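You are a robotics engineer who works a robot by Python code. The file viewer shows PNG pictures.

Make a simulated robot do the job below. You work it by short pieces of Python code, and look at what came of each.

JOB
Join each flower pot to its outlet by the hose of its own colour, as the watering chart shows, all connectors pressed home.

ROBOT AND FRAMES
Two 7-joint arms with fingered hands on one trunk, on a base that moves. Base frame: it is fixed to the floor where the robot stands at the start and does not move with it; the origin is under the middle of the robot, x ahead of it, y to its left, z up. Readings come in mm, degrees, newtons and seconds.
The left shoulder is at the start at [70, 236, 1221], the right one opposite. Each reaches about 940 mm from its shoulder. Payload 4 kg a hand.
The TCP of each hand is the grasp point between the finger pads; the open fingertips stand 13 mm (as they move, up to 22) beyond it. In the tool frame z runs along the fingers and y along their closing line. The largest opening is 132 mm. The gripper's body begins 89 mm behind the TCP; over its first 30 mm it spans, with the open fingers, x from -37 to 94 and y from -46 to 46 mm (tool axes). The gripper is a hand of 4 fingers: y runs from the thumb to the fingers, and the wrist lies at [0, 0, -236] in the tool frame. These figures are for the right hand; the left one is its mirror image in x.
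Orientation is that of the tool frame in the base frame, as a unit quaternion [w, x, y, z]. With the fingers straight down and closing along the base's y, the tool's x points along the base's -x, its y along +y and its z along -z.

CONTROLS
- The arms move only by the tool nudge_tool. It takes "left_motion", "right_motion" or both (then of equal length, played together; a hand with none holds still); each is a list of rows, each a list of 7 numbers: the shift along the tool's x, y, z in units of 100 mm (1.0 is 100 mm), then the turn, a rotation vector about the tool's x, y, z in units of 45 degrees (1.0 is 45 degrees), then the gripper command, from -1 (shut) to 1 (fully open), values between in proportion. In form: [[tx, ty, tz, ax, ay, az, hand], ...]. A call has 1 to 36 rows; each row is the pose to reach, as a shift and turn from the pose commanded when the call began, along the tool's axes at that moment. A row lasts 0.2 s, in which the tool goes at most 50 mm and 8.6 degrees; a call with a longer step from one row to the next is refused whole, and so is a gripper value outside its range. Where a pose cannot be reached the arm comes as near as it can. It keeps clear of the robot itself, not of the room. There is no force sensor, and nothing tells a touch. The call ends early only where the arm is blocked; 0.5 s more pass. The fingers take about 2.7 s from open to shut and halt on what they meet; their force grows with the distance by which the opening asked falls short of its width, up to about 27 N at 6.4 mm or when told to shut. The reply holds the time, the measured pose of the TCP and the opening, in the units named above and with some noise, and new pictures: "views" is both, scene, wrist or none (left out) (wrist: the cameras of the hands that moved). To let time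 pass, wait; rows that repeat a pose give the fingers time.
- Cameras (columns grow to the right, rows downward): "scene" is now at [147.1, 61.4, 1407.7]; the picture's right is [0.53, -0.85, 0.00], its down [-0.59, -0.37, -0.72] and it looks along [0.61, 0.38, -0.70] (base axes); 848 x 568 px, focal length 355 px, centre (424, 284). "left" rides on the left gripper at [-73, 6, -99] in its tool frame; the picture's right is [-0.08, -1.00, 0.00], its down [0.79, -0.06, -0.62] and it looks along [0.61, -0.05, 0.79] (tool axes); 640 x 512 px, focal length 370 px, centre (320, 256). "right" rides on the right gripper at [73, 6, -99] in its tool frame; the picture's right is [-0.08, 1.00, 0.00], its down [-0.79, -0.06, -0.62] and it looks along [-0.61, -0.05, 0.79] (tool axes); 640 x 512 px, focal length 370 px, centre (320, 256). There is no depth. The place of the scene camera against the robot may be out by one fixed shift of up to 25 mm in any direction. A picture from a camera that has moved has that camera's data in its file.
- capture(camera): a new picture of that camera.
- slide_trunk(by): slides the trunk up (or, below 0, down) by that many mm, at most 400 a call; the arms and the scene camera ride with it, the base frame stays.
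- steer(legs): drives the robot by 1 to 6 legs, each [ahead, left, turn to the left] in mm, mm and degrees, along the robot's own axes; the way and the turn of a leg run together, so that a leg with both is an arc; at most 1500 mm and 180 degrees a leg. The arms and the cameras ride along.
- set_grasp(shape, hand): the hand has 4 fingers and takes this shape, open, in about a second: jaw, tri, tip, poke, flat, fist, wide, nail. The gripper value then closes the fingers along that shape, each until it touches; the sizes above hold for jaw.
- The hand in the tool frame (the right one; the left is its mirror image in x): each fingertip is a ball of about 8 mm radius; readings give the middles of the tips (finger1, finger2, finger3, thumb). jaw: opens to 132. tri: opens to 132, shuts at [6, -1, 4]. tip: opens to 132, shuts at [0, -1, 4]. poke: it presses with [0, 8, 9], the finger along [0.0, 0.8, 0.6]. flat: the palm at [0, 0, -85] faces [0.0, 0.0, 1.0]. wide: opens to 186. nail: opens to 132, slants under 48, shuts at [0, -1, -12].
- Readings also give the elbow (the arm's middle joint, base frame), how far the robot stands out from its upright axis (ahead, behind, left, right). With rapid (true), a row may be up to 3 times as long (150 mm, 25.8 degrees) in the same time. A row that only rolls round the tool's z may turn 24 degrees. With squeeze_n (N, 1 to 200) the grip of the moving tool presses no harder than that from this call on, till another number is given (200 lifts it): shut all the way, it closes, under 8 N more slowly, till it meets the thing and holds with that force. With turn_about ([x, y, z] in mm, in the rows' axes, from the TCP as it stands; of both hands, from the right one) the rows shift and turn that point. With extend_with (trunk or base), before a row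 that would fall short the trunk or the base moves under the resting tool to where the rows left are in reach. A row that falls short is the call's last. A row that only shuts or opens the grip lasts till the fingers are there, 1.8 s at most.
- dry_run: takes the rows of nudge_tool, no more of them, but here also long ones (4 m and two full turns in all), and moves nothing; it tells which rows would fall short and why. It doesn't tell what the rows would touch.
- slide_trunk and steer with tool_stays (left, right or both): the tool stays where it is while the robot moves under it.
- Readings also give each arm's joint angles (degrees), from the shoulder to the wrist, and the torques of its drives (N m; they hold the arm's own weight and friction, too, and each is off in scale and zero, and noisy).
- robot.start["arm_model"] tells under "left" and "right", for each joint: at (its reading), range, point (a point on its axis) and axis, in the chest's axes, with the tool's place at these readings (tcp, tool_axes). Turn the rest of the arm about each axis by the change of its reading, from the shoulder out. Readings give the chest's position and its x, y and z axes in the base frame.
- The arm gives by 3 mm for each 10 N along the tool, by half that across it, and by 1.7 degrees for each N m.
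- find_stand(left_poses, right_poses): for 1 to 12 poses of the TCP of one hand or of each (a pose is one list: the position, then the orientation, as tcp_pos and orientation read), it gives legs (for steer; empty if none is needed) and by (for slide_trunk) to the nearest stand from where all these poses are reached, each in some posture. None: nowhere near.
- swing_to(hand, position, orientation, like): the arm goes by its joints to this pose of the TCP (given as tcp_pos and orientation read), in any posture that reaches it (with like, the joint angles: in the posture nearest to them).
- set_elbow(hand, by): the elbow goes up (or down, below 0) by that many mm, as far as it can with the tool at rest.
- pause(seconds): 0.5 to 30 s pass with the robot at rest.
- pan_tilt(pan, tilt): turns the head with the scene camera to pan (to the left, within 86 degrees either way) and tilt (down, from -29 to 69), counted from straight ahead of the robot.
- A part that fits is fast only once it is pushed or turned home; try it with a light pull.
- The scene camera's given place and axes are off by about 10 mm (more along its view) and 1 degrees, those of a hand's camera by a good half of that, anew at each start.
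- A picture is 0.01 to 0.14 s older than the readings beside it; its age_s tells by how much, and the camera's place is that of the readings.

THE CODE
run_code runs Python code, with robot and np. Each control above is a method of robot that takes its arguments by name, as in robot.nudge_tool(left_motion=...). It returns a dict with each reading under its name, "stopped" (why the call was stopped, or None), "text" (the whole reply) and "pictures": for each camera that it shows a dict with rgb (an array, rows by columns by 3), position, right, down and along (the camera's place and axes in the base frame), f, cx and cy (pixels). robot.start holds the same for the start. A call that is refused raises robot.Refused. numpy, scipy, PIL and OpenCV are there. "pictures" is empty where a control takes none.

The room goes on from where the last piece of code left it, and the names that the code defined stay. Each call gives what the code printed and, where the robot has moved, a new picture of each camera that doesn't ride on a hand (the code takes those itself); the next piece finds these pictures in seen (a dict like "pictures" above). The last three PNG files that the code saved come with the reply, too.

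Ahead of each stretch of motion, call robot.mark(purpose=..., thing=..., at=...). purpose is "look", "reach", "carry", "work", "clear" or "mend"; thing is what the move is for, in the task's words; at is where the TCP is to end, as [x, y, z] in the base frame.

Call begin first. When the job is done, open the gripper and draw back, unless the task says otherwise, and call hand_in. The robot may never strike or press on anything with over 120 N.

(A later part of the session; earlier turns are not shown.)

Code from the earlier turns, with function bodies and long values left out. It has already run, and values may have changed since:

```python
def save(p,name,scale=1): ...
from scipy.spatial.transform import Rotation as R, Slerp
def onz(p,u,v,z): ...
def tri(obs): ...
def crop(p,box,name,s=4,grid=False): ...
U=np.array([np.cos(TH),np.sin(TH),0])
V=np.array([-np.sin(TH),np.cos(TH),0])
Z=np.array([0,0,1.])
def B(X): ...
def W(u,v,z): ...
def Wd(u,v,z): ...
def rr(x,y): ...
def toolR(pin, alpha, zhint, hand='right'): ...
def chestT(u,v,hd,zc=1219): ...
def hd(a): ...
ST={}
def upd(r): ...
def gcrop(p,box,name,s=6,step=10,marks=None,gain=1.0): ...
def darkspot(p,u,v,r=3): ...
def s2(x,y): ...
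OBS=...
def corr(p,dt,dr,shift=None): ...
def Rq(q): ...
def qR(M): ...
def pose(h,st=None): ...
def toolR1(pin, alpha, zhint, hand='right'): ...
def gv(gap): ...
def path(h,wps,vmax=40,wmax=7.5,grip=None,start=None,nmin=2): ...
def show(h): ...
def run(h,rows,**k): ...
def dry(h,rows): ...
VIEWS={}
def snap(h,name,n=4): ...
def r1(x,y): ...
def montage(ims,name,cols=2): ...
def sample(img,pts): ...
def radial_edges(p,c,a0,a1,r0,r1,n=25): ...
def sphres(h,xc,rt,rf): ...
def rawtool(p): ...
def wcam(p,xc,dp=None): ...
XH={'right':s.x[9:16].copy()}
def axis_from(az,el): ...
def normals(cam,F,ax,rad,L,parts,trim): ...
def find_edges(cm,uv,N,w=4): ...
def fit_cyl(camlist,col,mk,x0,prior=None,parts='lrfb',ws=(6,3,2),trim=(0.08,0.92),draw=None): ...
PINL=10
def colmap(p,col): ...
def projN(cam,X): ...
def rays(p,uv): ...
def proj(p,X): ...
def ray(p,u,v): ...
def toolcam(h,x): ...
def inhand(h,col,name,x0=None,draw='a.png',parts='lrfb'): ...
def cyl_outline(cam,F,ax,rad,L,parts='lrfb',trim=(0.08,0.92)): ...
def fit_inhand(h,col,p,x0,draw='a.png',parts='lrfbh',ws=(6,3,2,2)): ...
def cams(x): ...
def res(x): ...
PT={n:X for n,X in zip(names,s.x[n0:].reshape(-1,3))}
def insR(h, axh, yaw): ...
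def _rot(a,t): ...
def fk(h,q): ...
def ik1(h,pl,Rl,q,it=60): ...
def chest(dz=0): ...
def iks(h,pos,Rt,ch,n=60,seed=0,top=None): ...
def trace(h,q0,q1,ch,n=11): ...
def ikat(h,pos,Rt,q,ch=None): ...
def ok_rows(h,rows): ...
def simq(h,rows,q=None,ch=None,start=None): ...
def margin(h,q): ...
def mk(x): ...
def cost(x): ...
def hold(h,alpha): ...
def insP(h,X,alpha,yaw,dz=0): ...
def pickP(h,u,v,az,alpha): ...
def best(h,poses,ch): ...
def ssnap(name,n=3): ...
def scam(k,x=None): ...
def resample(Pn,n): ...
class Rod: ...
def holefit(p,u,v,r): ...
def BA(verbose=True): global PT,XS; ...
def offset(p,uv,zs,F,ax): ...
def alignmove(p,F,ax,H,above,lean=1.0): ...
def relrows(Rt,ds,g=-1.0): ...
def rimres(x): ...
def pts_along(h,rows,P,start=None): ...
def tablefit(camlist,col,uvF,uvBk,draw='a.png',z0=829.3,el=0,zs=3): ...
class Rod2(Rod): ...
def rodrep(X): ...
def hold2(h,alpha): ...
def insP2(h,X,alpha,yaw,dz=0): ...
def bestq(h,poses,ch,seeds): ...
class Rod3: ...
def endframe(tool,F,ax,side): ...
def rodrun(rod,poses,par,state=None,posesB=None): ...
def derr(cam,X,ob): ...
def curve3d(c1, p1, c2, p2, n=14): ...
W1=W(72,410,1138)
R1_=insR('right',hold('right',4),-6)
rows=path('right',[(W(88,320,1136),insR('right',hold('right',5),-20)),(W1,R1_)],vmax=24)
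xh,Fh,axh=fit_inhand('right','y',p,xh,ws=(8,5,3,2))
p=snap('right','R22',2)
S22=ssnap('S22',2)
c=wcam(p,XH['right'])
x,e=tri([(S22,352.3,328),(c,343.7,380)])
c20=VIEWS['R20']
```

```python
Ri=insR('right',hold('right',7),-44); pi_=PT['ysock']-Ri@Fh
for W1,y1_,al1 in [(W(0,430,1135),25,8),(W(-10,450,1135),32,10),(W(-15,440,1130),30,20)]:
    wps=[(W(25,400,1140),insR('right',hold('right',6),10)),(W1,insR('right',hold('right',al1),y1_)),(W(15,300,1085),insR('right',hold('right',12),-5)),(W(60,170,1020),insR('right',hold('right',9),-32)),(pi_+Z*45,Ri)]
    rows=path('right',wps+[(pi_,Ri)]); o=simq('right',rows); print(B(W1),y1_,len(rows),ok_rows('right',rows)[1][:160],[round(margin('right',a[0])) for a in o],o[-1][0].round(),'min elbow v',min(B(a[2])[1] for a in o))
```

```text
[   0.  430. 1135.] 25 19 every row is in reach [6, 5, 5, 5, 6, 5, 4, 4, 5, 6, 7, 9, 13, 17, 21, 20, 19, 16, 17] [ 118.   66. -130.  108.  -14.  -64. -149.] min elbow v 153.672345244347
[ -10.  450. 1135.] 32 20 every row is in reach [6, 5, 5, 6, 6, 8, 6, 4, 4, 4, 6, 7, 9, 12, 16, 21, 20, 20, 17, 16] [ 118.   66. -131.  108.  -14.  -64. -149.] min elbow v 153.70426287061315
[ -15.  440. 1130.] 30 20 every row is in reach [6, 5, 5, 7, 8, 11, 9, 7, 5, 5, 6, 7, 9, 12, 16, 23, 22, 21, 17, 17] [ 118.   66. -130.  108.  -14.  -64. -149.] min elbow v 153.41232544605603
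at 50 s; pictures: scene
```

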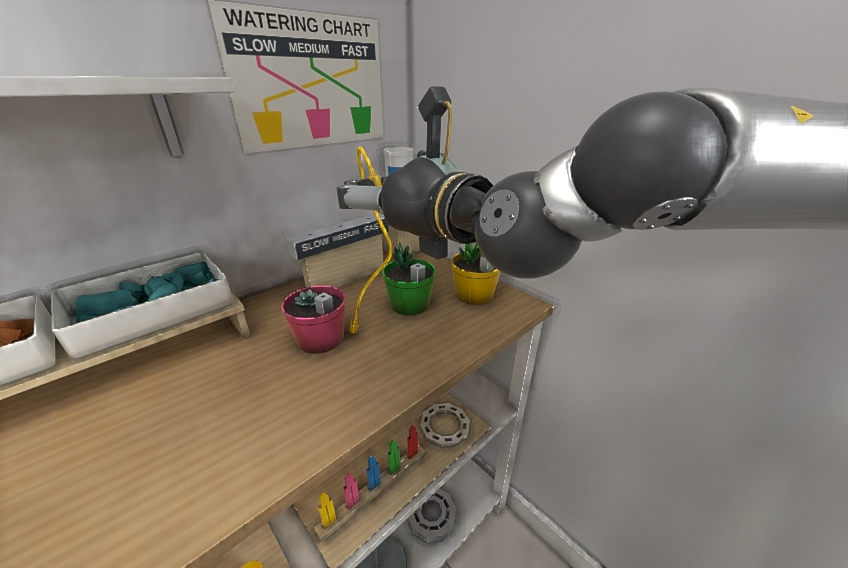

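```python
rows=path('right',[(W(22,395,1142),insR('right',hold('right',5),10)),(W(-10,440,1140),insR('right',hold('right',8),30))],vmax=20,wmax=6)
run('right',rows)
p=snap('right','R23',1); p['tool']=rawtool(p); S23=ssnap('S23',1); save(p,'right.png',1.5)
xh,Fh,axh=fit_inhand('right','y',p,xh,ws=(8,5,3,2),draw=None)
```

```text
t 52.6 stopped None tcp [ -11.3  440.  1140. ] z [0.857, 0.497, -0.135] gap 8.4 
 q [146.3, 89.0, -108.5, 136.1, -32.6, 7.5, -154.0] elbow [-497.4  154.8 1049.5] chest [-443.3  745.6 1024.5] 
 tips [[22.9, 78.7, 4.0], [-0.4, 10.3, -10.8], [-22.7, 86.2, 0.5], [0.0, -16.3, -13.3]] 
 tau [6.98, -11.28, 7.54, -4.96, 2.02, -0.5, -0.15]
in hand: F,alpha,beta [-14.41, -2.38, -15.28, -21.43, -0.7] sd [0.12, 0.04, 0.19, 0.96, 0.19] rms 0.27 | pinch 14.6 behind face, axis offset [-0.8, -0.7, 2.06] pin tip [-23.72, -2.5, -18.94]
at 53 s; pictures: scene, right.png
```

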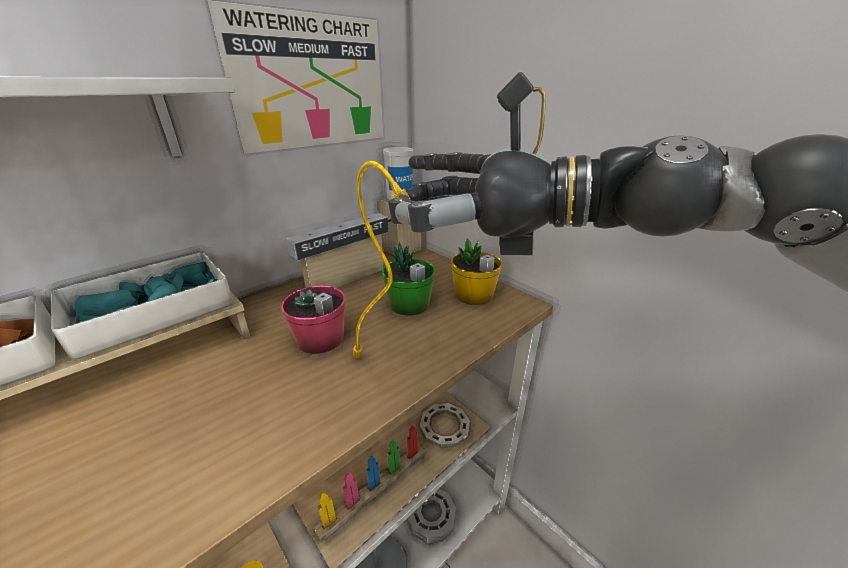

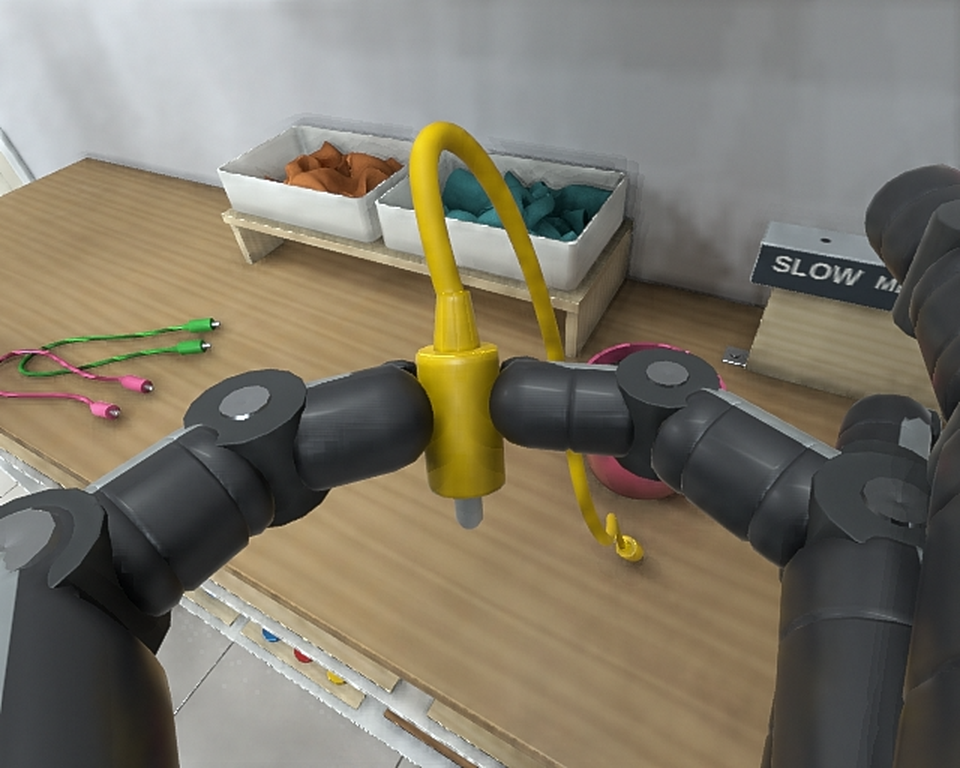

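```python
c=wcam(VIEWS['R23'],XH['right']); x,e=tri([(S23,357,352),(c,420,366)]); print('free end',B(x),e)
OBS['slow'].append(('R23',darkspot(VIEWS['R23'],550,160.5,5)))
Ri=insR('right',hold('right',7),-44); tipT=Fh+axh*PINL; ph=PT['ysock']+Z*30-Ri@tipT; print(B(ph))
wps=[(W(-5,300,1130),insR('right',hold('right',8),2)),(W(45,175,1070),insR('right',hold('right',8),-30)),(ph,Ri)]
rows=path('right',wps,vmax=32,wmax=6.5); ok,t_=ok_rows('right',path('right',wps+[(ph-Z*42,Ri)])); print(len(rows),t_); o=simq('right',rows); print('min elbow v',min(B(a[2])[1] for a in o))
if ok:
    robot.mark(purpose='carry',thing='yellow hose connector to the yellow pot',at=ph.round().tolist())
    run('right',rows)
    p=snap('right','R24',1); p['tool']=rawtool(p); S24=ssnap('S24',1); save(p,'right.png',2)
    xh,Fh,axh=fit_inhand('right','y',p,xh,ws=(8,5,3,2))
```

```text
free end [137.4 424.4 836.7] [0.7101407506189925, 0.7101407506188805]
[129.8  92.4 976.7]
17 every row is in reach
min elbow v 154.0633740706935
t 58.3 stopped None tcp [130.   92.1 974.9] z [0.712, -0.691, -0.125] gap 8.1 
 q [120.0, 66.6, -124.4, 107.4, -25.0, -62.3, -145.1] elbow [-372.2  164.4 1089.1] chest [-442.5  745.4 1024.4] 
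 tips [[22.9, 78.7, 4.0], [-0.4, 10.3, -10.8], [-22.6, 86.0, -0.1], [0.6, -16.1, -12.0]] 
 tau [16.39, -5.69, 10.6, -2.01, 1.26, -0.52, -0.14]
in hand: F,alpha,beta [-14.57, -2.35, -14.51, -20.96, -0.07] sd [0.12, 0.05, 0.2, 0.97, 0.2] rms 0.21 | pinch 14.5 behind face, axis offset [-1.02, -0.83, 2.68] pin tip [-23.91, -2.36, -18.09]
at 58 s; pictures: scene, right.png, a.png
```

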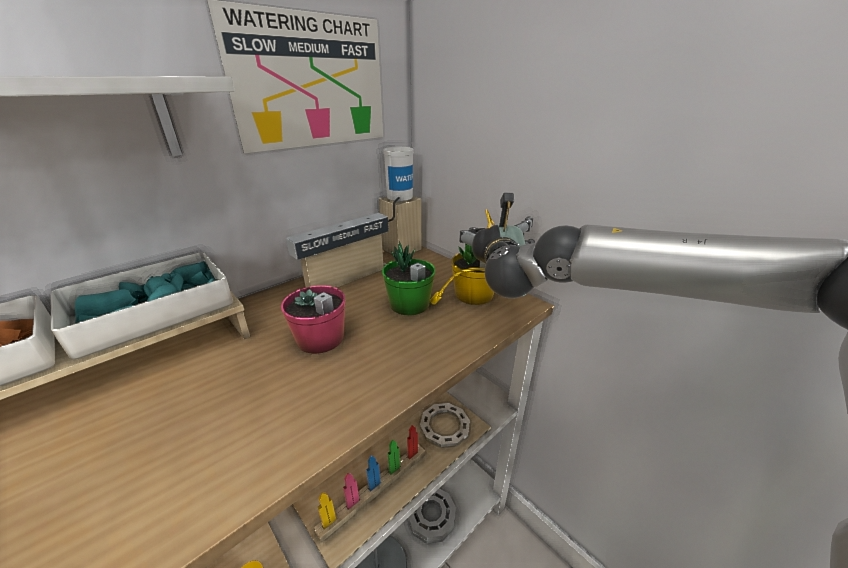

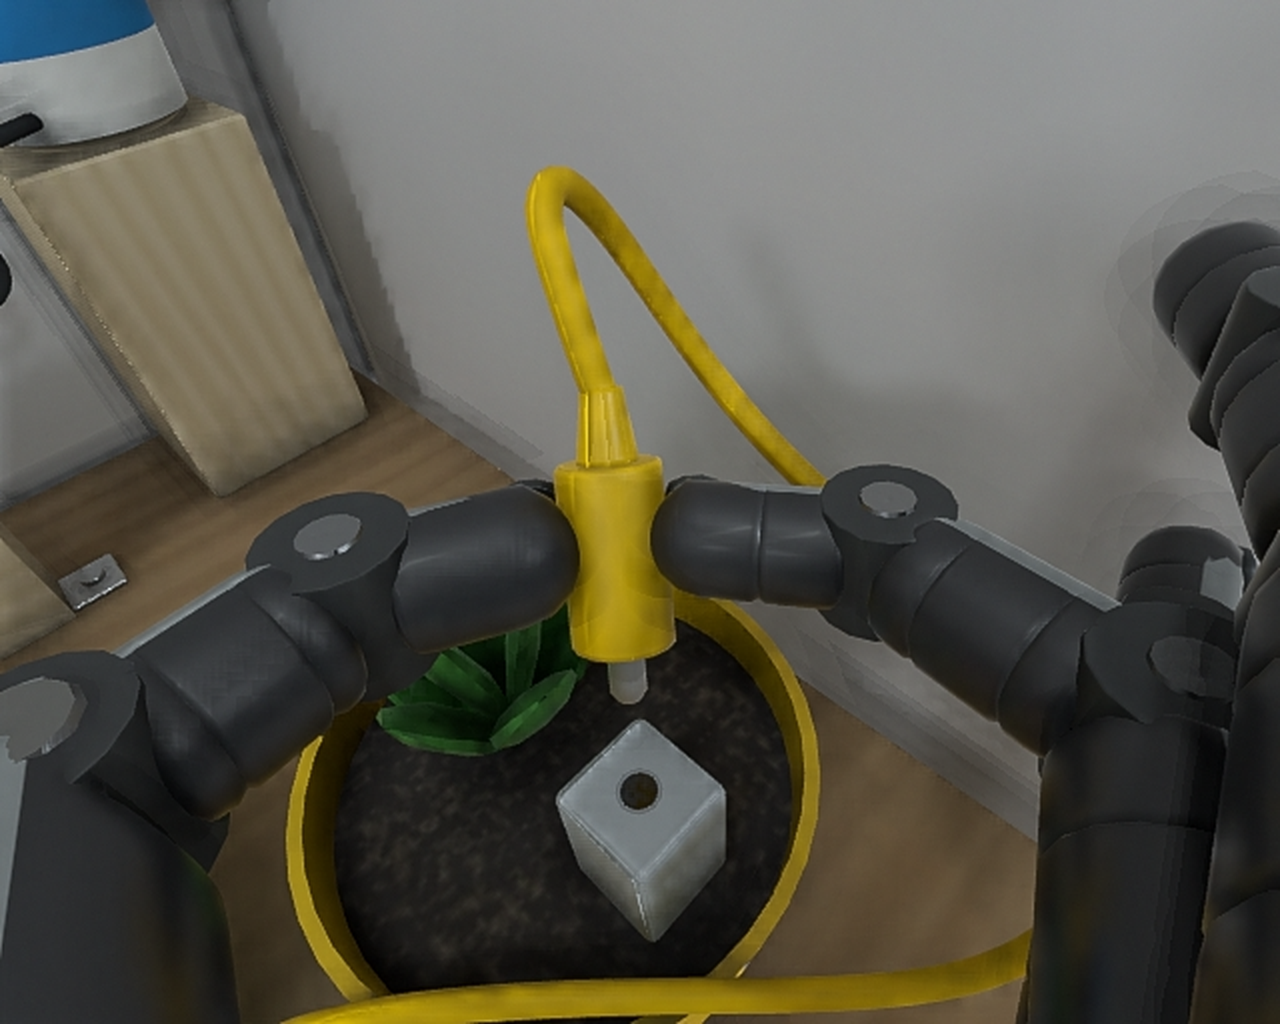

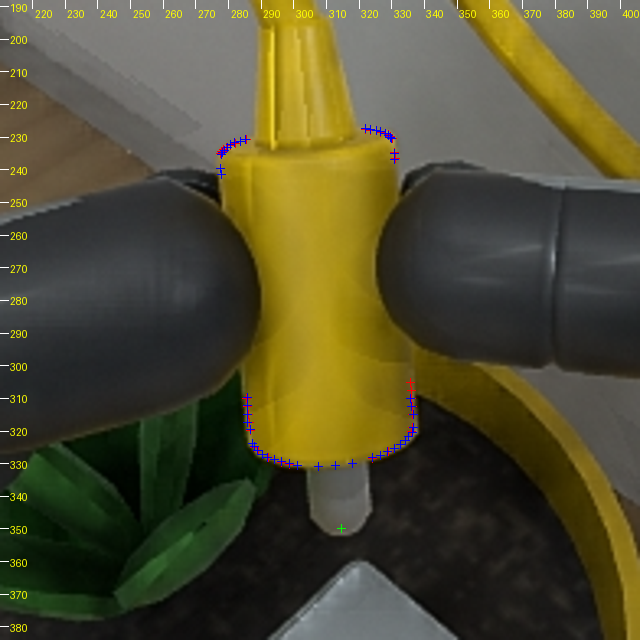

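```python
h24=holefit(p,319.5,395.5,13); H,tip=offset(p,h24,925.7,Fh,axh)
t,Rt=p['tool']; sc=t+Rt@(Fh+axh*7.6); d=H+Z*5.5-sc; print(Wd(0,0,0)+np.array([d@U,d@V,d[2]]))
robot.mark(purpose='work',thing='yellow hose connector into the yellow pot',at=(t+d-Z*12).round().tolist())
run('right',path('right',[(t+d,Rt)],vmax=14,start=(t,Rt)))
p=snap('right','R25',1); p['tool']=rawtool(p); c=wcam(p,XH['right']); gcrop(p,(260,280,370,400),'b.png',9,marks=[tuple(proj(c,H))],gain=1.5)
xh,Fh,axh=fit_inhand('right','y',p,xh,ws=(5,3,2))
```

```text
hole [115.9 110.4 925.7] | hole-tip fwd -1.34 left 0.77 down 27.46 | pin lean fwd -27.0 left 0.0 deg
[ -1.2   2.3 -24.1]
t 59.4 stopped None tcp [129.3  93.6 951.8] z [0.713, -0.69, -0.123] gap 7.8 
 q [119.2, 66.4, -128.0, 107.6, -18.6, -63.5, -147.5] elbow [-367.9  164.9 1086. ] chest [-442.5  745.4 1024.4] 
 tips [[22.9, 78.7, 4.0], [-0.4, 10.3, -10.8], [-22.6, 86.0, -0.1], [0.0, -16.3, -12.8]] 
 tau [15.84, -5.8, 10.27, -1.92, 1.31, -0.45, -0.12]
in hand: F,alpha,beta [-14.66, -2.31, -14.27, -20.51, -0.05] sd [0.12, 0.04, 0.19, 1.02, 0.19] rms 0.24 | pinch 14.5 behind face, axis offset [-1.05, -0.8, 2.82] pin tip [-24.02, -2.32, -17.78]
at 59 s; pictures: scene, b.png, a.png
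```

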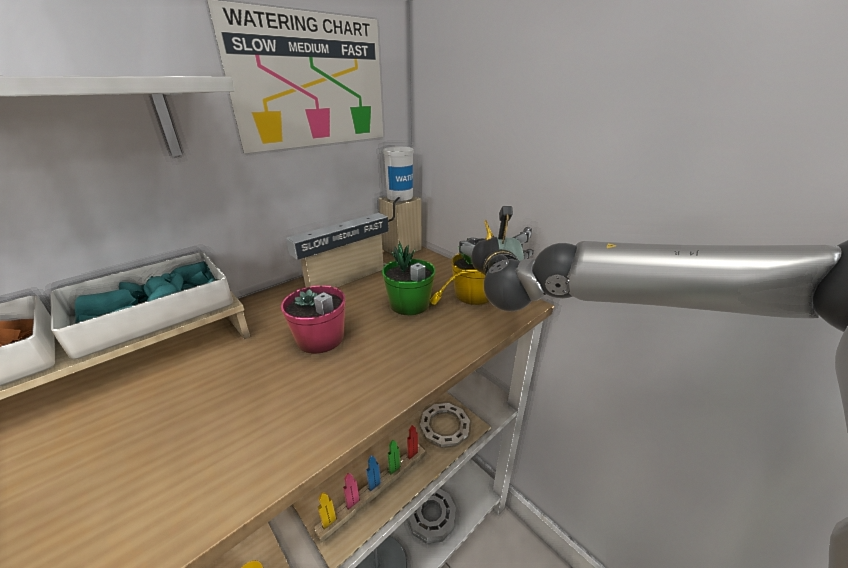

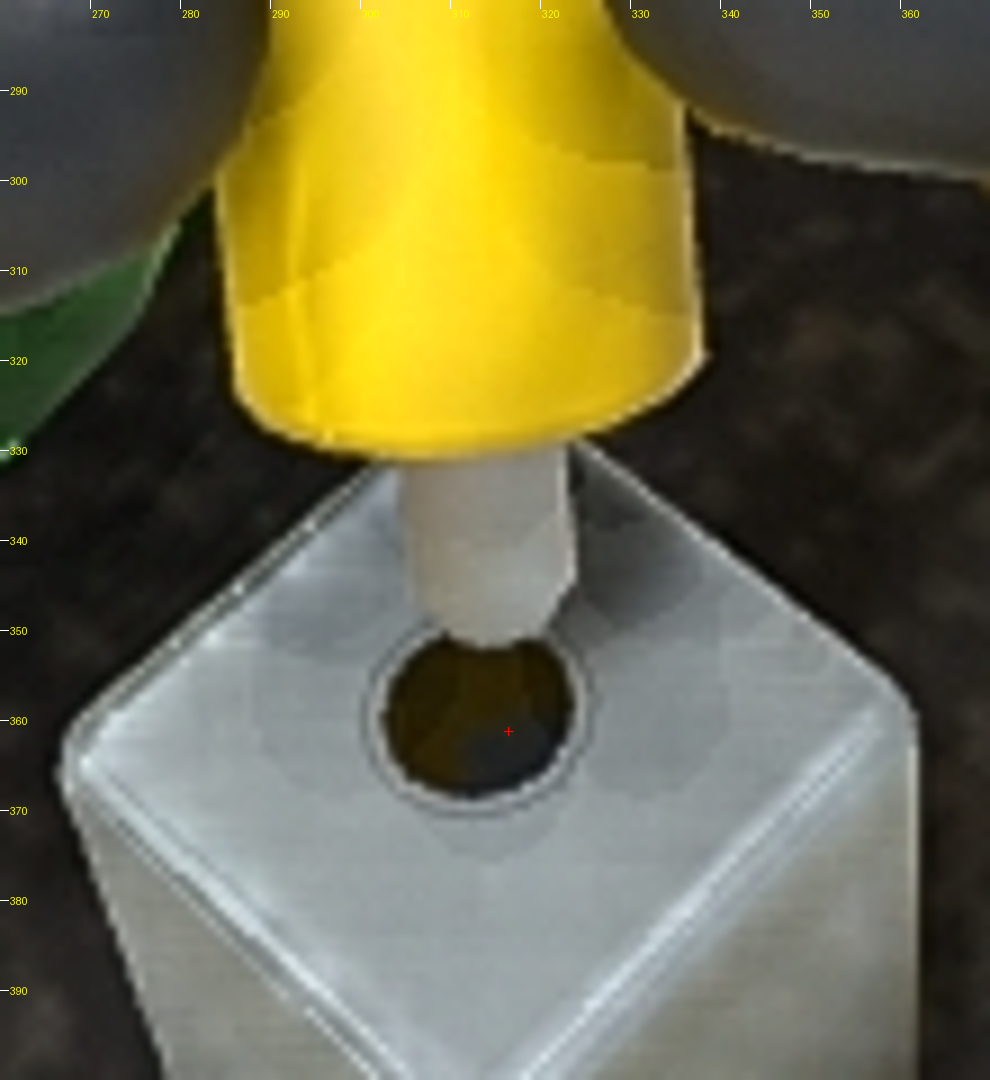

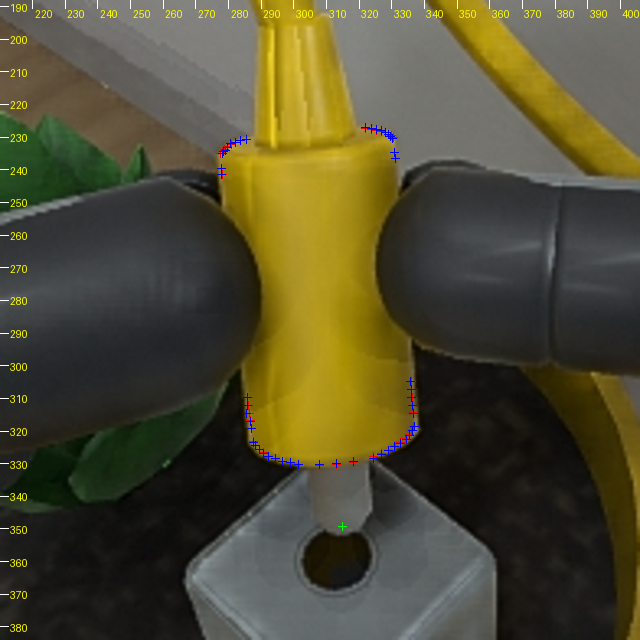

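```python
H,tip=offset(p,(313.3,359.3),925.7,Fh,axh)
t,Rt=p['tool']; f=Rt[:,2]*[1,1,0]; f/=np.linalg.norm(f)
sc=t+Rt@(Fh+axh*7.8); pv=t+Rt@(Fh-axh*14.5); d=H-sc; lat=d*[1,1,0]; print('sphere off',lat@f,lat@np.cross(Z,f),d[2]); back=(sc-pv)*[1,1,0]; print('back',back@f)
d1=lat+Z*(d[2]-1.6)
rows=relrows(Rt,[lat+Z*d[2]*.5,d1,d1+back*.3-Z*.5,d1+back*.7-Z*.7,d1+back-Z*1.0])
tcmd=t+d1+back-Z; print('target',B(tcmd))
run('right',rows)
p=snap('right','R26',1); p['tool']=rawtool(p); c=wcam(p,XH['right']); gcrop(p,(250,220,380,380),'b.png',7,marks=[tuple(proj(c,H))],gain=1.5)
xh,Fh,axh=fit_inhand('right','y',p,[-14.3,-2.3,-9,0,0],ws=(8,5,3,2))
```

```text
hole [117.1 110.6 925.7] | hole-tip fwd -0.32 left 0.93 down 5.20 | pin lean fwd -26.5 left 0.1 deg
sphere off -1.3362902337038902 0.9336554232447049 -7.146629299464962
back -10.330894439279884
target [122.1 102.5 942.8]
t 60.8 stopped None tcp [120.7 101.8 946.2] z [0.714, -0.69, -0.118] gap 5.5 
 q [119.2, 67.1, -129.1, 109.8, -16.9, -65.3, -148.2] elbow [-377.3  161.  1084.9] chest [-442.8  745.9 1024.4] 
 tips [[22.9, 78.7, 4.0], [-0.4, 10.4, -10.2], [-22.6, 86.0, -0.1], [0.8, -15.1, -11.8]] 
 tau [11.85, -5.32, 7.06, -0.54, 0.3, 0.13, -0.12]
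in hand: F,alpha,beta [-13.63, -2.51, -8.14, -4.03, -0.5] sd [0.27, 0.04, 0.15, 1.42, 0.21] rms 0.29 | pinch 13.3 behind face, axis offset [-0.33, -0.9, 4.8] pin tip [-23.61, -2.6, -8.84]
at 61 s; pictures: scene, b.png, a.png
```

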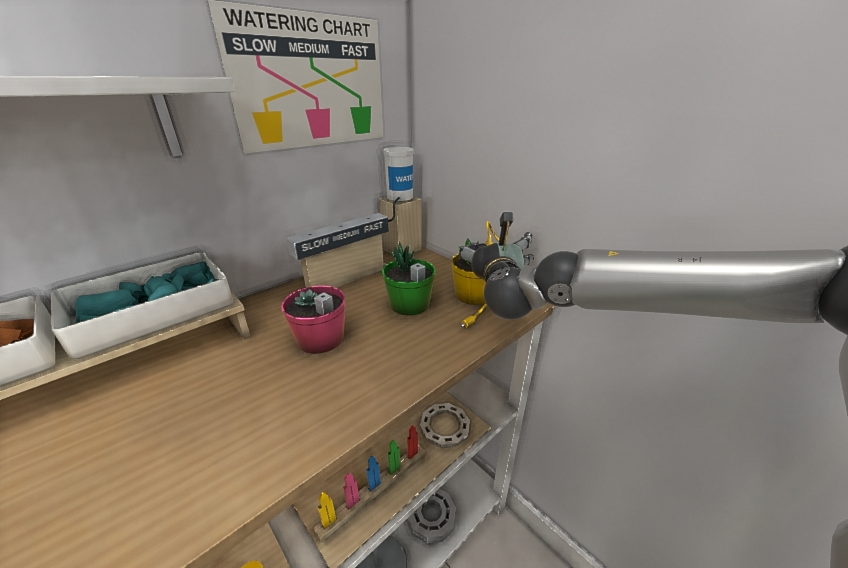

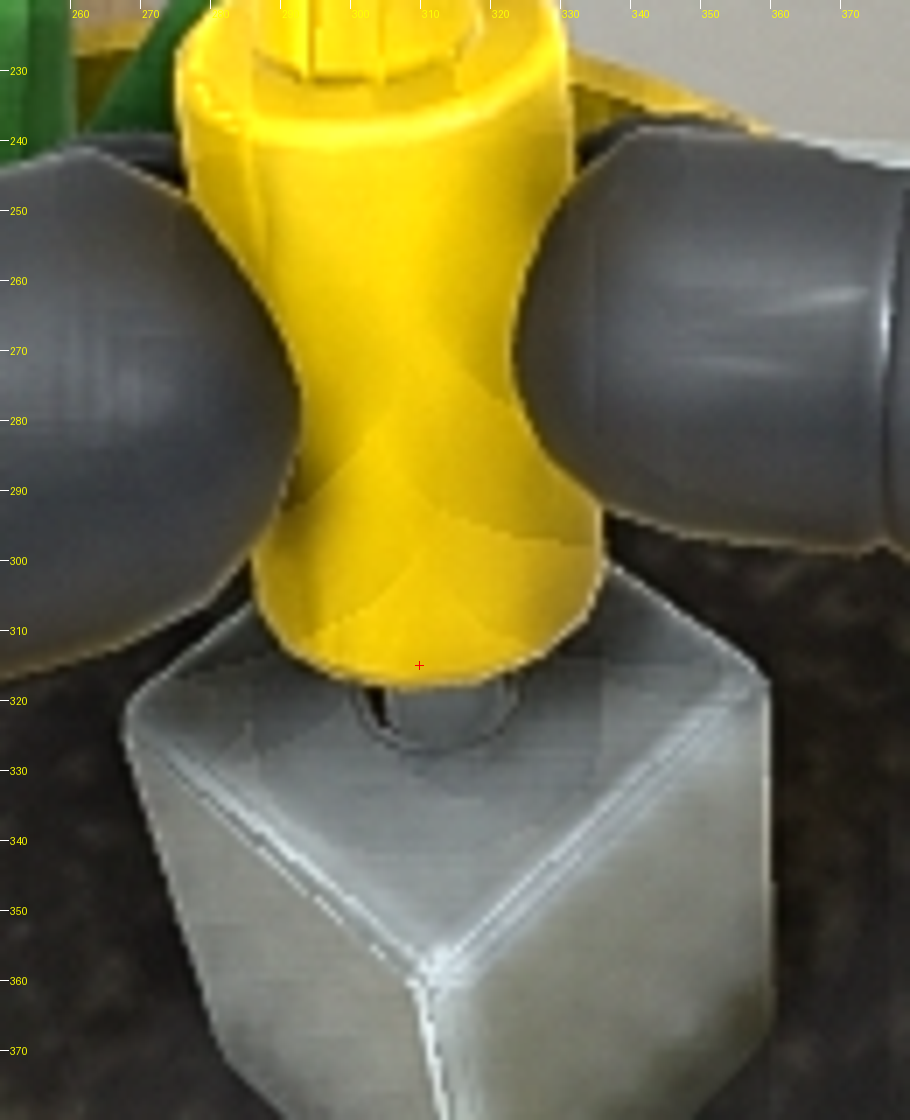

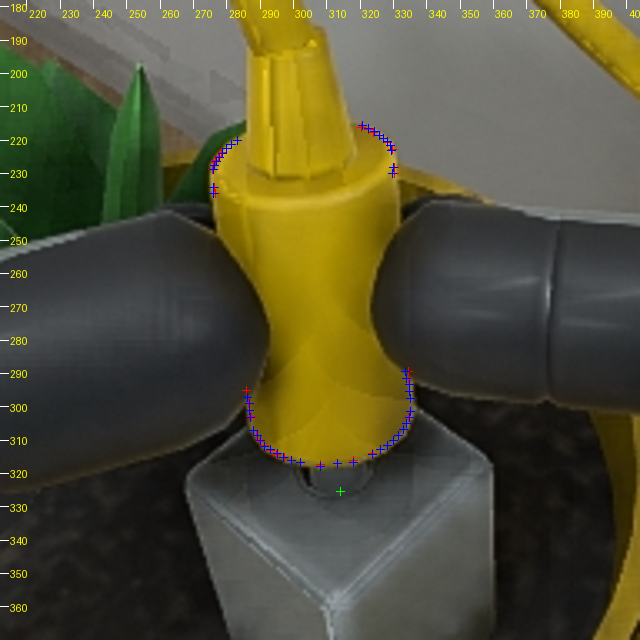

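```python
p=snap('right','R27',1); p['tool']=rawtool(p); c=wcam(p,XH['right'])
xh,Fh,axh=fit_inhand('right','y',p,xh,ws=(4,2),draw=None)
def corners(c,uvs,z): return np.array([onz(c,*uv,z) for uv in uvs])
c25=wcam(VIEWS['R25'],XH['right'])
K25=corners(c25,[(266.6,364.5),(361.9,359.5)],925.7); print('diag',np.linalg.norm(K25[0]-K25[1]),B(K25.mean(0)),B(onz(c25,313.3,359.3,925.7)))
for z in (925.7,924,927): K=corners(c,[(267.5,323),(359.8,319)],z); print(z,'diag',np.linalg.norm(K[0]-K[1]),B(K.mean(0)),proj(c,K.mean(0)))
K=corners(c,[(267.5,323),(359.8,319)],925.7); H,tip=offset(p,proj(c,K.mean(0)+onz(c25,313.3,359.3,925.7)-K25.mean(0)),925.7,Fh,axh)
def force(h,st,st0):
    c_,Rc=chest(); out=[]
    pp_,Rm,pts,axs=fk(h,st[h+'_joint angles']); J=np.cross(axs,pp_-pts)/1000; dt=np.array(st[h+'_joint torques'])-np.array(st0[h+'_joint torques']); w=np.array([1/.5,1/.5,1/.3,1/.3,1/.08,1/.08,1/.05])
    Fv=Rc@np.linalg.lstsq(J*w[:,None],-dt*w,rcond=None)[0]; return np.array([Fv@U,Fv@V,Fv[2]])
print('force on hand',force('right',ST,VIEWS['R25']['st']))
gcrop(p,(285,295,340,340),'b.png',20,gain=2.2,marks=[tuple(proj(c,H))])
```

```text
in hand: F,alpha,beta [-13.62, -2.5, -8.14, -4.07, -0.48] sd [0.27, 0.04, 0.15, 1.42, 0.21] rms 0.27 | pinch 13.3 behind face, axis offset [-0.33, -0.89, 4.81] pin tip [-23.59, -2.58, -8.85]
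diag 29.00133946684351 [116.3 111.1 925.7] [117.1 110.6 925.7]
925.7 diag 28.96244964524231 [114.7 111.4 925.7] [313.3 321. ]
924 diag 29.48281019178116 [115.7 110.7 924. ] [313.3 321. ]
927 diag 28.564526874359693 [113.9 112.  927. ] [313.3 321. ]
hole [115.5 110.9 925.7] | hole-tip fwd 1.49 left 0.32 down -1.51 | pin lean fwd -10.8 left 0.7 deg
force on hand [ 2.9 -1.7  5.8]
at 61 s; pictures: b.png
```

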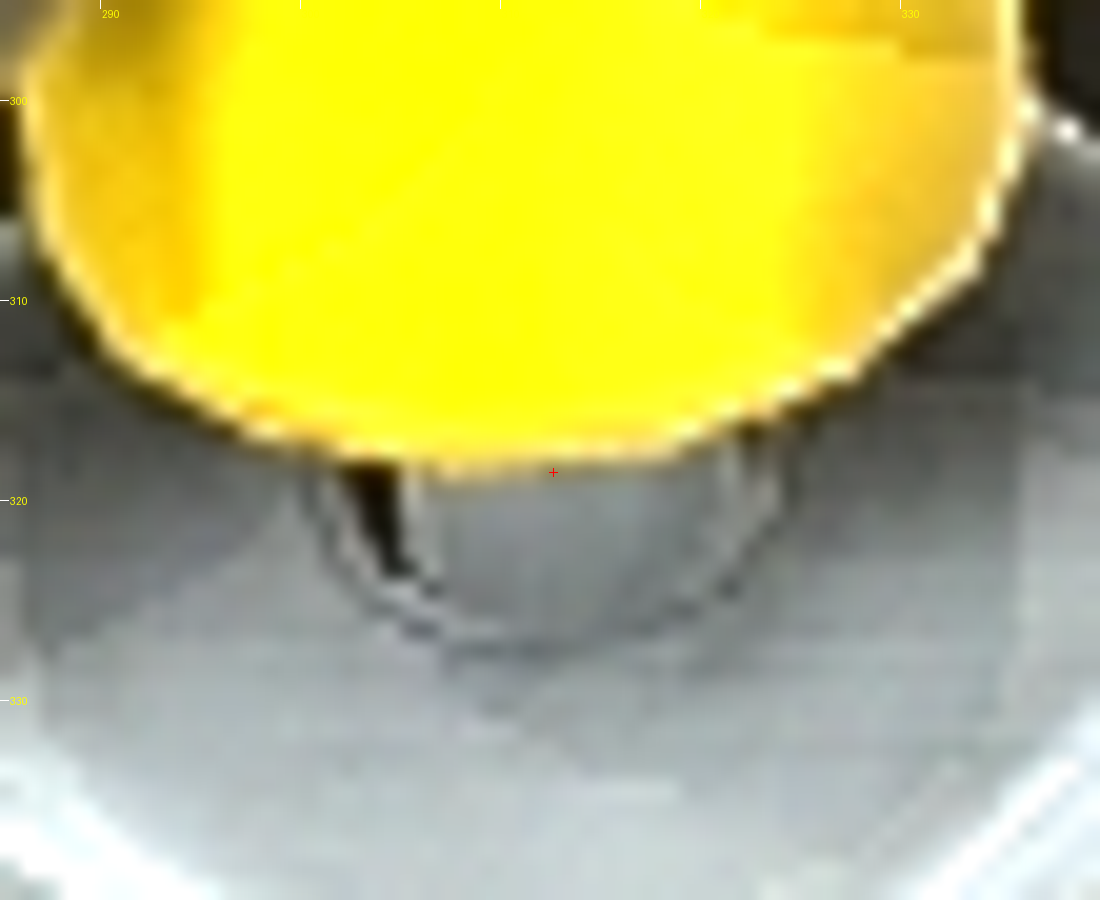

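```python
t,Rt=p['tool']; f=Rt[:,2]*[1,1,0]; f/=np.linalg.norm(f); l=np.cross(Z,f)
ds=[f*1.5+l*.3+Z*1.0,f*2.4+l*.4+Z*.8,f*2.0+l*.4-Z*1.2]
tcmd=tcmd+ds[-1]; print('target',B(tcmd))
run('right',relrows(Rt,ds))
def look(h,col,name,x0,ref,box=(250,220,380,380),H=None):
    p=snap(h,name,1); p['tool']=rawtool(p); c=wcam(p,XH[h]); gcrop(p,box,'b.png',7,marks=[tuple(proj(c,H))] if H is not None else None,gain=1.5)
    x,F,ax=fit_inhand(h,col,p,x0,ws=(8,5,3,2)); t,Rt=p['tool']; f=Rt[:,2]*[1,1,0]; f/=np.linalg.norm(f); l=np.cross(Z,f); Fo=force(h,ST,VIEWS[ref]['st']); Fo=Wd(*Fo); a=Rt@ax
    print('force fwd %.1f left %.1f up %.1f'%(Fo@f,Fo@l,Fo[2]),'| lean fwd %.1f left %.1f'%(np.degrees(a@f),np.degrees(a@l)), '' if H is None else '| face above top %.1f, fwd %.1f left %.1f'%((t+Rt@F-H)[2],(t+Rt@F-H)@f,(t+Rt@F-H)@l))
    return p,x,F,ax
p,xh,Fh,axh=look('right','y','R28',xh,'R25',H=H)
```

```text
target [123.9 101.4 941.6]
t 61.7 stopped None tcp [122.5 101.5 945.6] z [0.714, -0.69, -0.12] gap 5.6 
 q [118.9, 66.8, -129.0, 109.5, -16.9, -65.3, -148.1] elbow [-371.6  161.8 1082.5] chest [-443.   745.8 1024.4] 
 tips [[22.9, 78.7, 4.0], [-0.4, 10.4, -10.2], [-22.6, 86.0, -0.1], [0.8, -15.1, -11.8]] 
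 tau [11.27, -6.55, 7.08, -0.17, 0.46, 0.26, -0.16]
in hand: F,alpha,beta [-13.66, -2.29, -7.77, -3.51, -0.21] sd [0.26, 0.04, 0.15, 1.32, 0.2] rms 0.31 | pinch 13.4 behind face, axis offset [-0.31, -0.75, 5.05] pin tip [-23.64, -2.33, -8.39]
force fwd 3.5 left -0.1 up 5.7 | lean fwd -10.4 left 0.3 | face above top 7.3, fwd 2.8 left 0.1
at 62 s; pictures: scene, b.png, a.png
```

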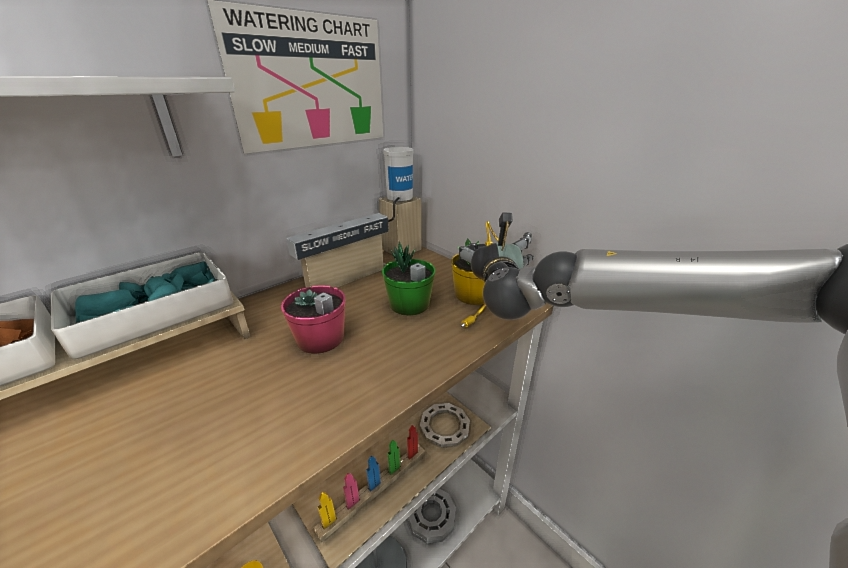

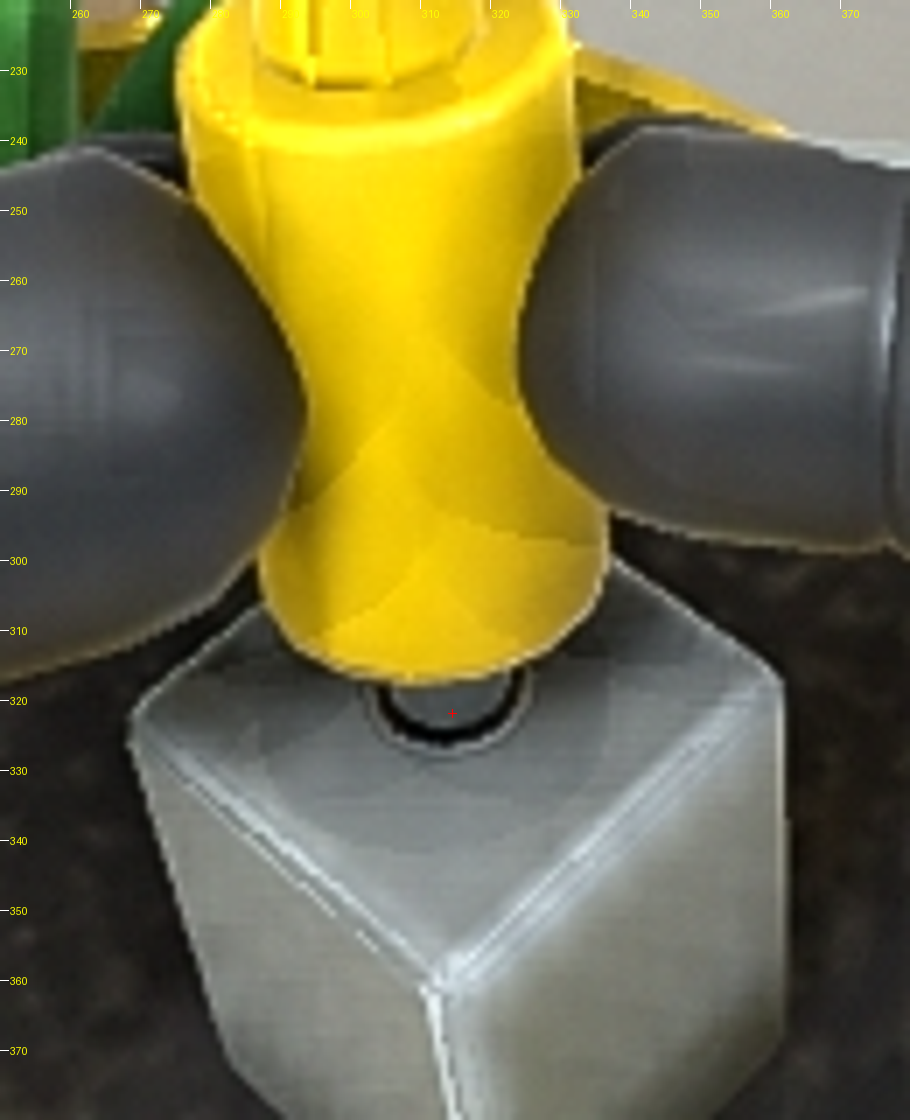

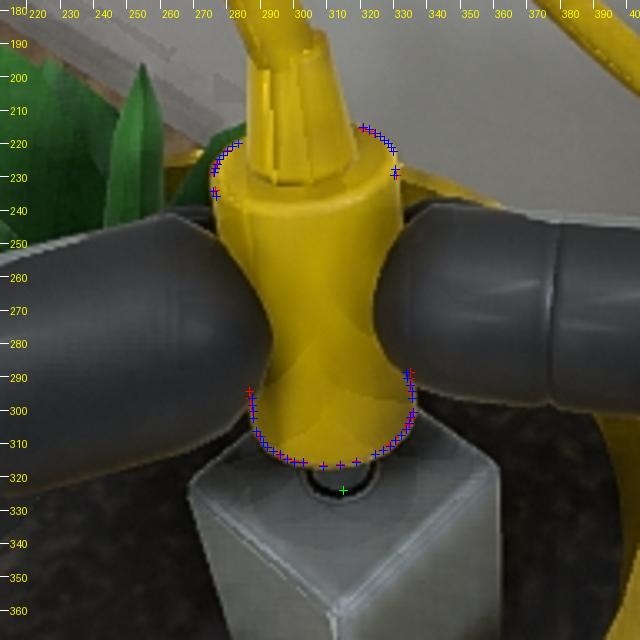

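```python
t,Rt=p['tool']; f=Rt[:,2]*[1,1,0]; f/=np.linalg.norm(f); l=np.cross(Z,f)
def rotrows(Rt,piv,steps,g=-1.0):
    # steps: (world shift, world rotvec in degrees); turn about piv (tool frame)
    out=[]
    for d,w in steps:
        rv=Rt.T@np.array(w,float); Rr_=R.from_rotvec(np.radians(rv)); out.append([float(v) for v in np.r_[(Rt.T@d+piv-Rr_.apply(piv))/100,rv/45,g]])
    return out
piv=Fh+axh*7.5
for a in (4,6,8,10):
    rows=rotrows(Rt,piv,[(0*Z,-l*a*.5),(0*Z,-l*a),(-Z*9,-l*a)]); o=simq('right',rows); print(a,ok_rows('right',rows)[1][:130],o[-1][0].round())
print((R.from_rotvec(np.radians(-l*10)).apply(Rt@axh))@np.column_stack([f,l,Z]))
```

```text
4 every row is in reach [ 119.   65. -138.  109.    4.  -68. -160.]
6 every row is in reach [ 121.   63. -144.  109.   13.  -69. -164.]
8 every row is in reach [ 120.   62. -147.  108.   24.  -70. -170.]
10 right hand would fall short: row 3 (row 3: joint 3, 7 at its end (1 is at the shoulder); short by 8.0 mm and 1.0 degrees; another  [ 119.   61. -147.  107.   27.  -71. -172.]
[-0.  0. -1.]
at 62 s; pictures: scene
```

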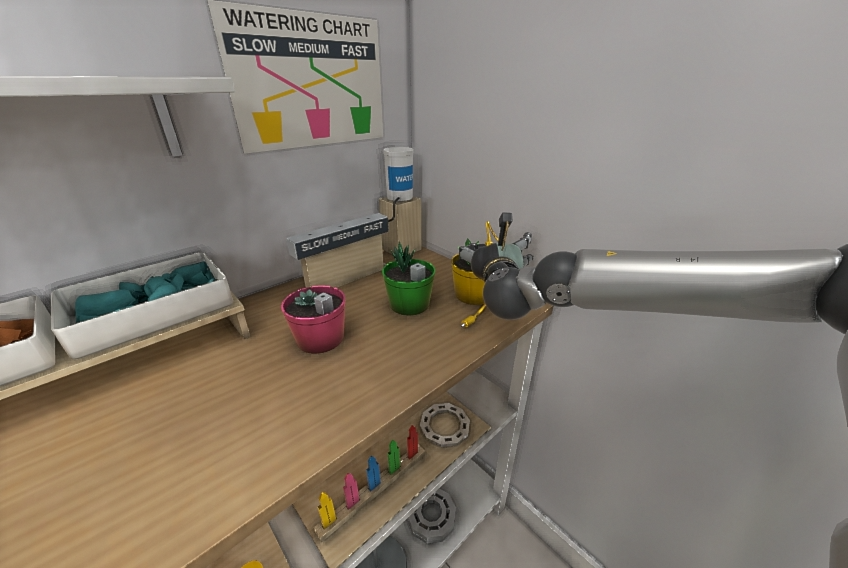

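```python
rows=rotrows(Rt,piv,[(Z*.5,-l*2),(Z*.5,-l*4.2),(0*Z-f*.3,-l*6),(-Z*2-f*.6,-l*6),(-Z*4-f*.9,-l*6)])
tcmd=tcmd+Rt@np.array(rows[-1][:3])*100; print('target',B(tcmd))
run('right',rows)
p,xh,Fh,axh=look('right','y','R29',xh,'R25',H=H)
```

```text
target [121.7 103.5 938.6]
t 63.0 stopped None tcp [121.  103.1 942.8] z [0.714, -0.7, -0.015] gap 5.6 
 q [124.4, 62.5, -146.3, 109.7, 9.2, -69.5, -159.7] elbow [-358.7  173.2 1100.6] chest [-443.1  746.  1024.6] 
 tips [[22.9, 78.7, 4.0], [-0.4, 10.4, -10.2], [-22.6, 86.0, -0.1], [0.8, -15.1, -11.8]] 
 tau [10.71, -6.35, 6.16, -0.41, 0.35, 0.33, -0.09]
in hand: F,alpha,beta [-13.11, -2.2, -7.69, -1.25, -0.29] sd [0.25, 0.04, 0.16, 1.1, 0.18] rms 0.37 | pinch 13.0 behind face, axis offset [-0.1, -0.64, 4.59] pin tip [-23.11, -2.25, -7.91]
force fwd 0.2 left -0.9 up 7.6 | lean fwd -2.1 left 0.4 | face above top 4.3, fwd 1.3 left 0.6
at 63 s; pictures: scene, b.png, a.png
```

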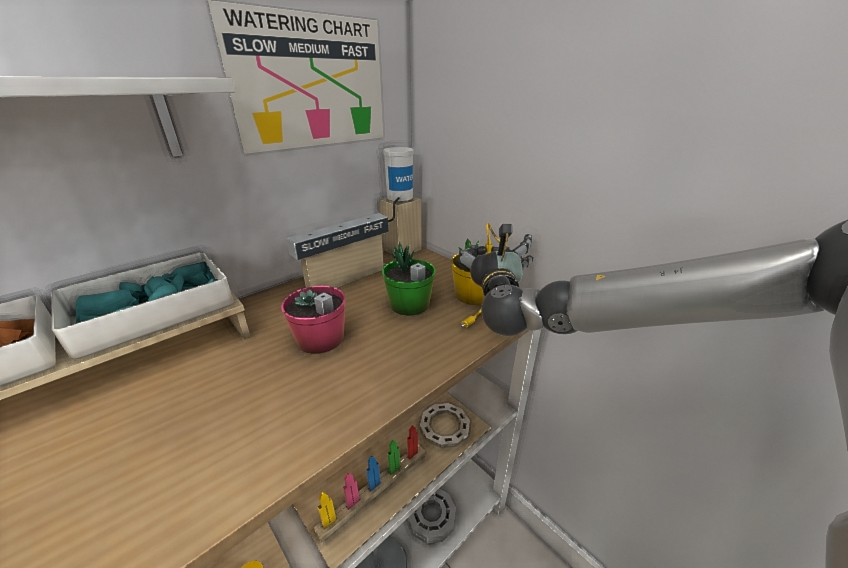

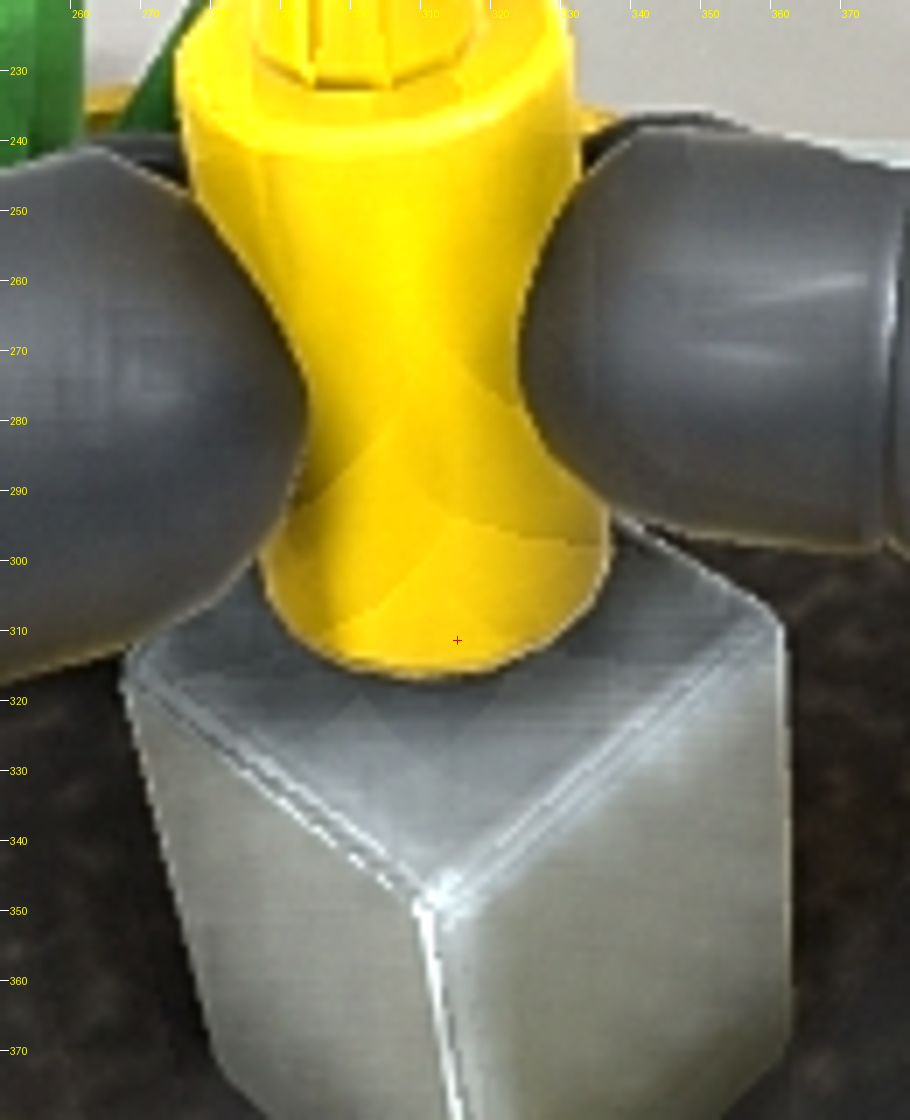

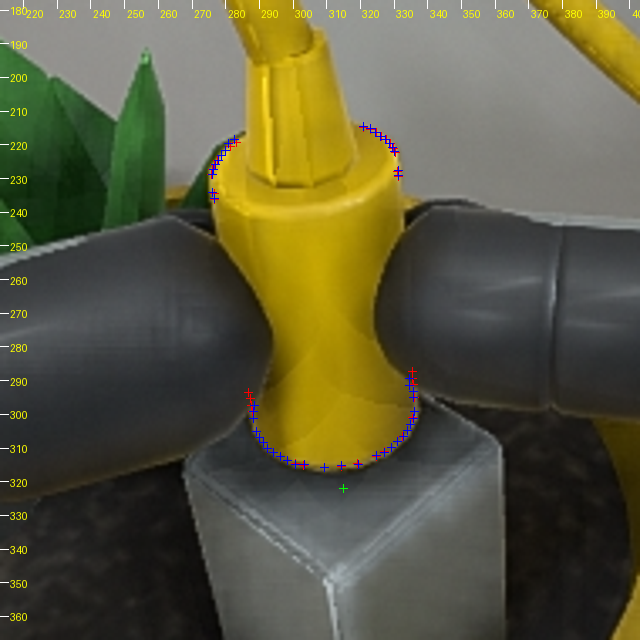

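```python
t,Rt=p['tool']
ds=[-Z*2.5-f*.1,-Z*5-f*.2,-Z*7.5-f*.2]; tcmd=tcmd+ds[-1]; print('target',B(tcmd))
run('right',relrows(Rt,ds))
p,xh,Fh,axh=look('right','y','R30',xh,'R25',H=H)
```

```text
target [121.5 103.6 931.1]
t 63.8 stopped None tcp [119.9 104.1 938.2] z [0.717, -0.697, -0.011] gap 5.5 
 q [124.3, 62.1, -147.2, 109.6, 10.7, -69.7, -160.0] elbow [-359.2  171.7 1101.8] chest [-444.2  746.6 1022.3] 
 tips [[22.9, 78.7, 4.0], [-0.4, 10.4, -10.2], [-22.6, 86.0, -0.1], [0.8, -15.1, -11.8]] 
 tau [7.82, -6.36, 4.04, -0.11, -0.39, 0.69, -0.09]
in hand: F,alpha,beta [-12.96, -2.1, -7.14, 0.17, 0.03] sd [0.32, 0.05, 0.2, 1.31, 0.21] rms 0.32 | pinch 13.0 behind face, axis offset [0.01, -0.6, 4.82] pin tip [-22.96, -2.09, -7.11]
force fwd -1.4 left -1.0 up 12.3 | lean fwd -0.5 left 0.2 | face above top 0.1, fwd 0.6 left 0.2
at 64 s; pictures: scene, b.png, a.png
```

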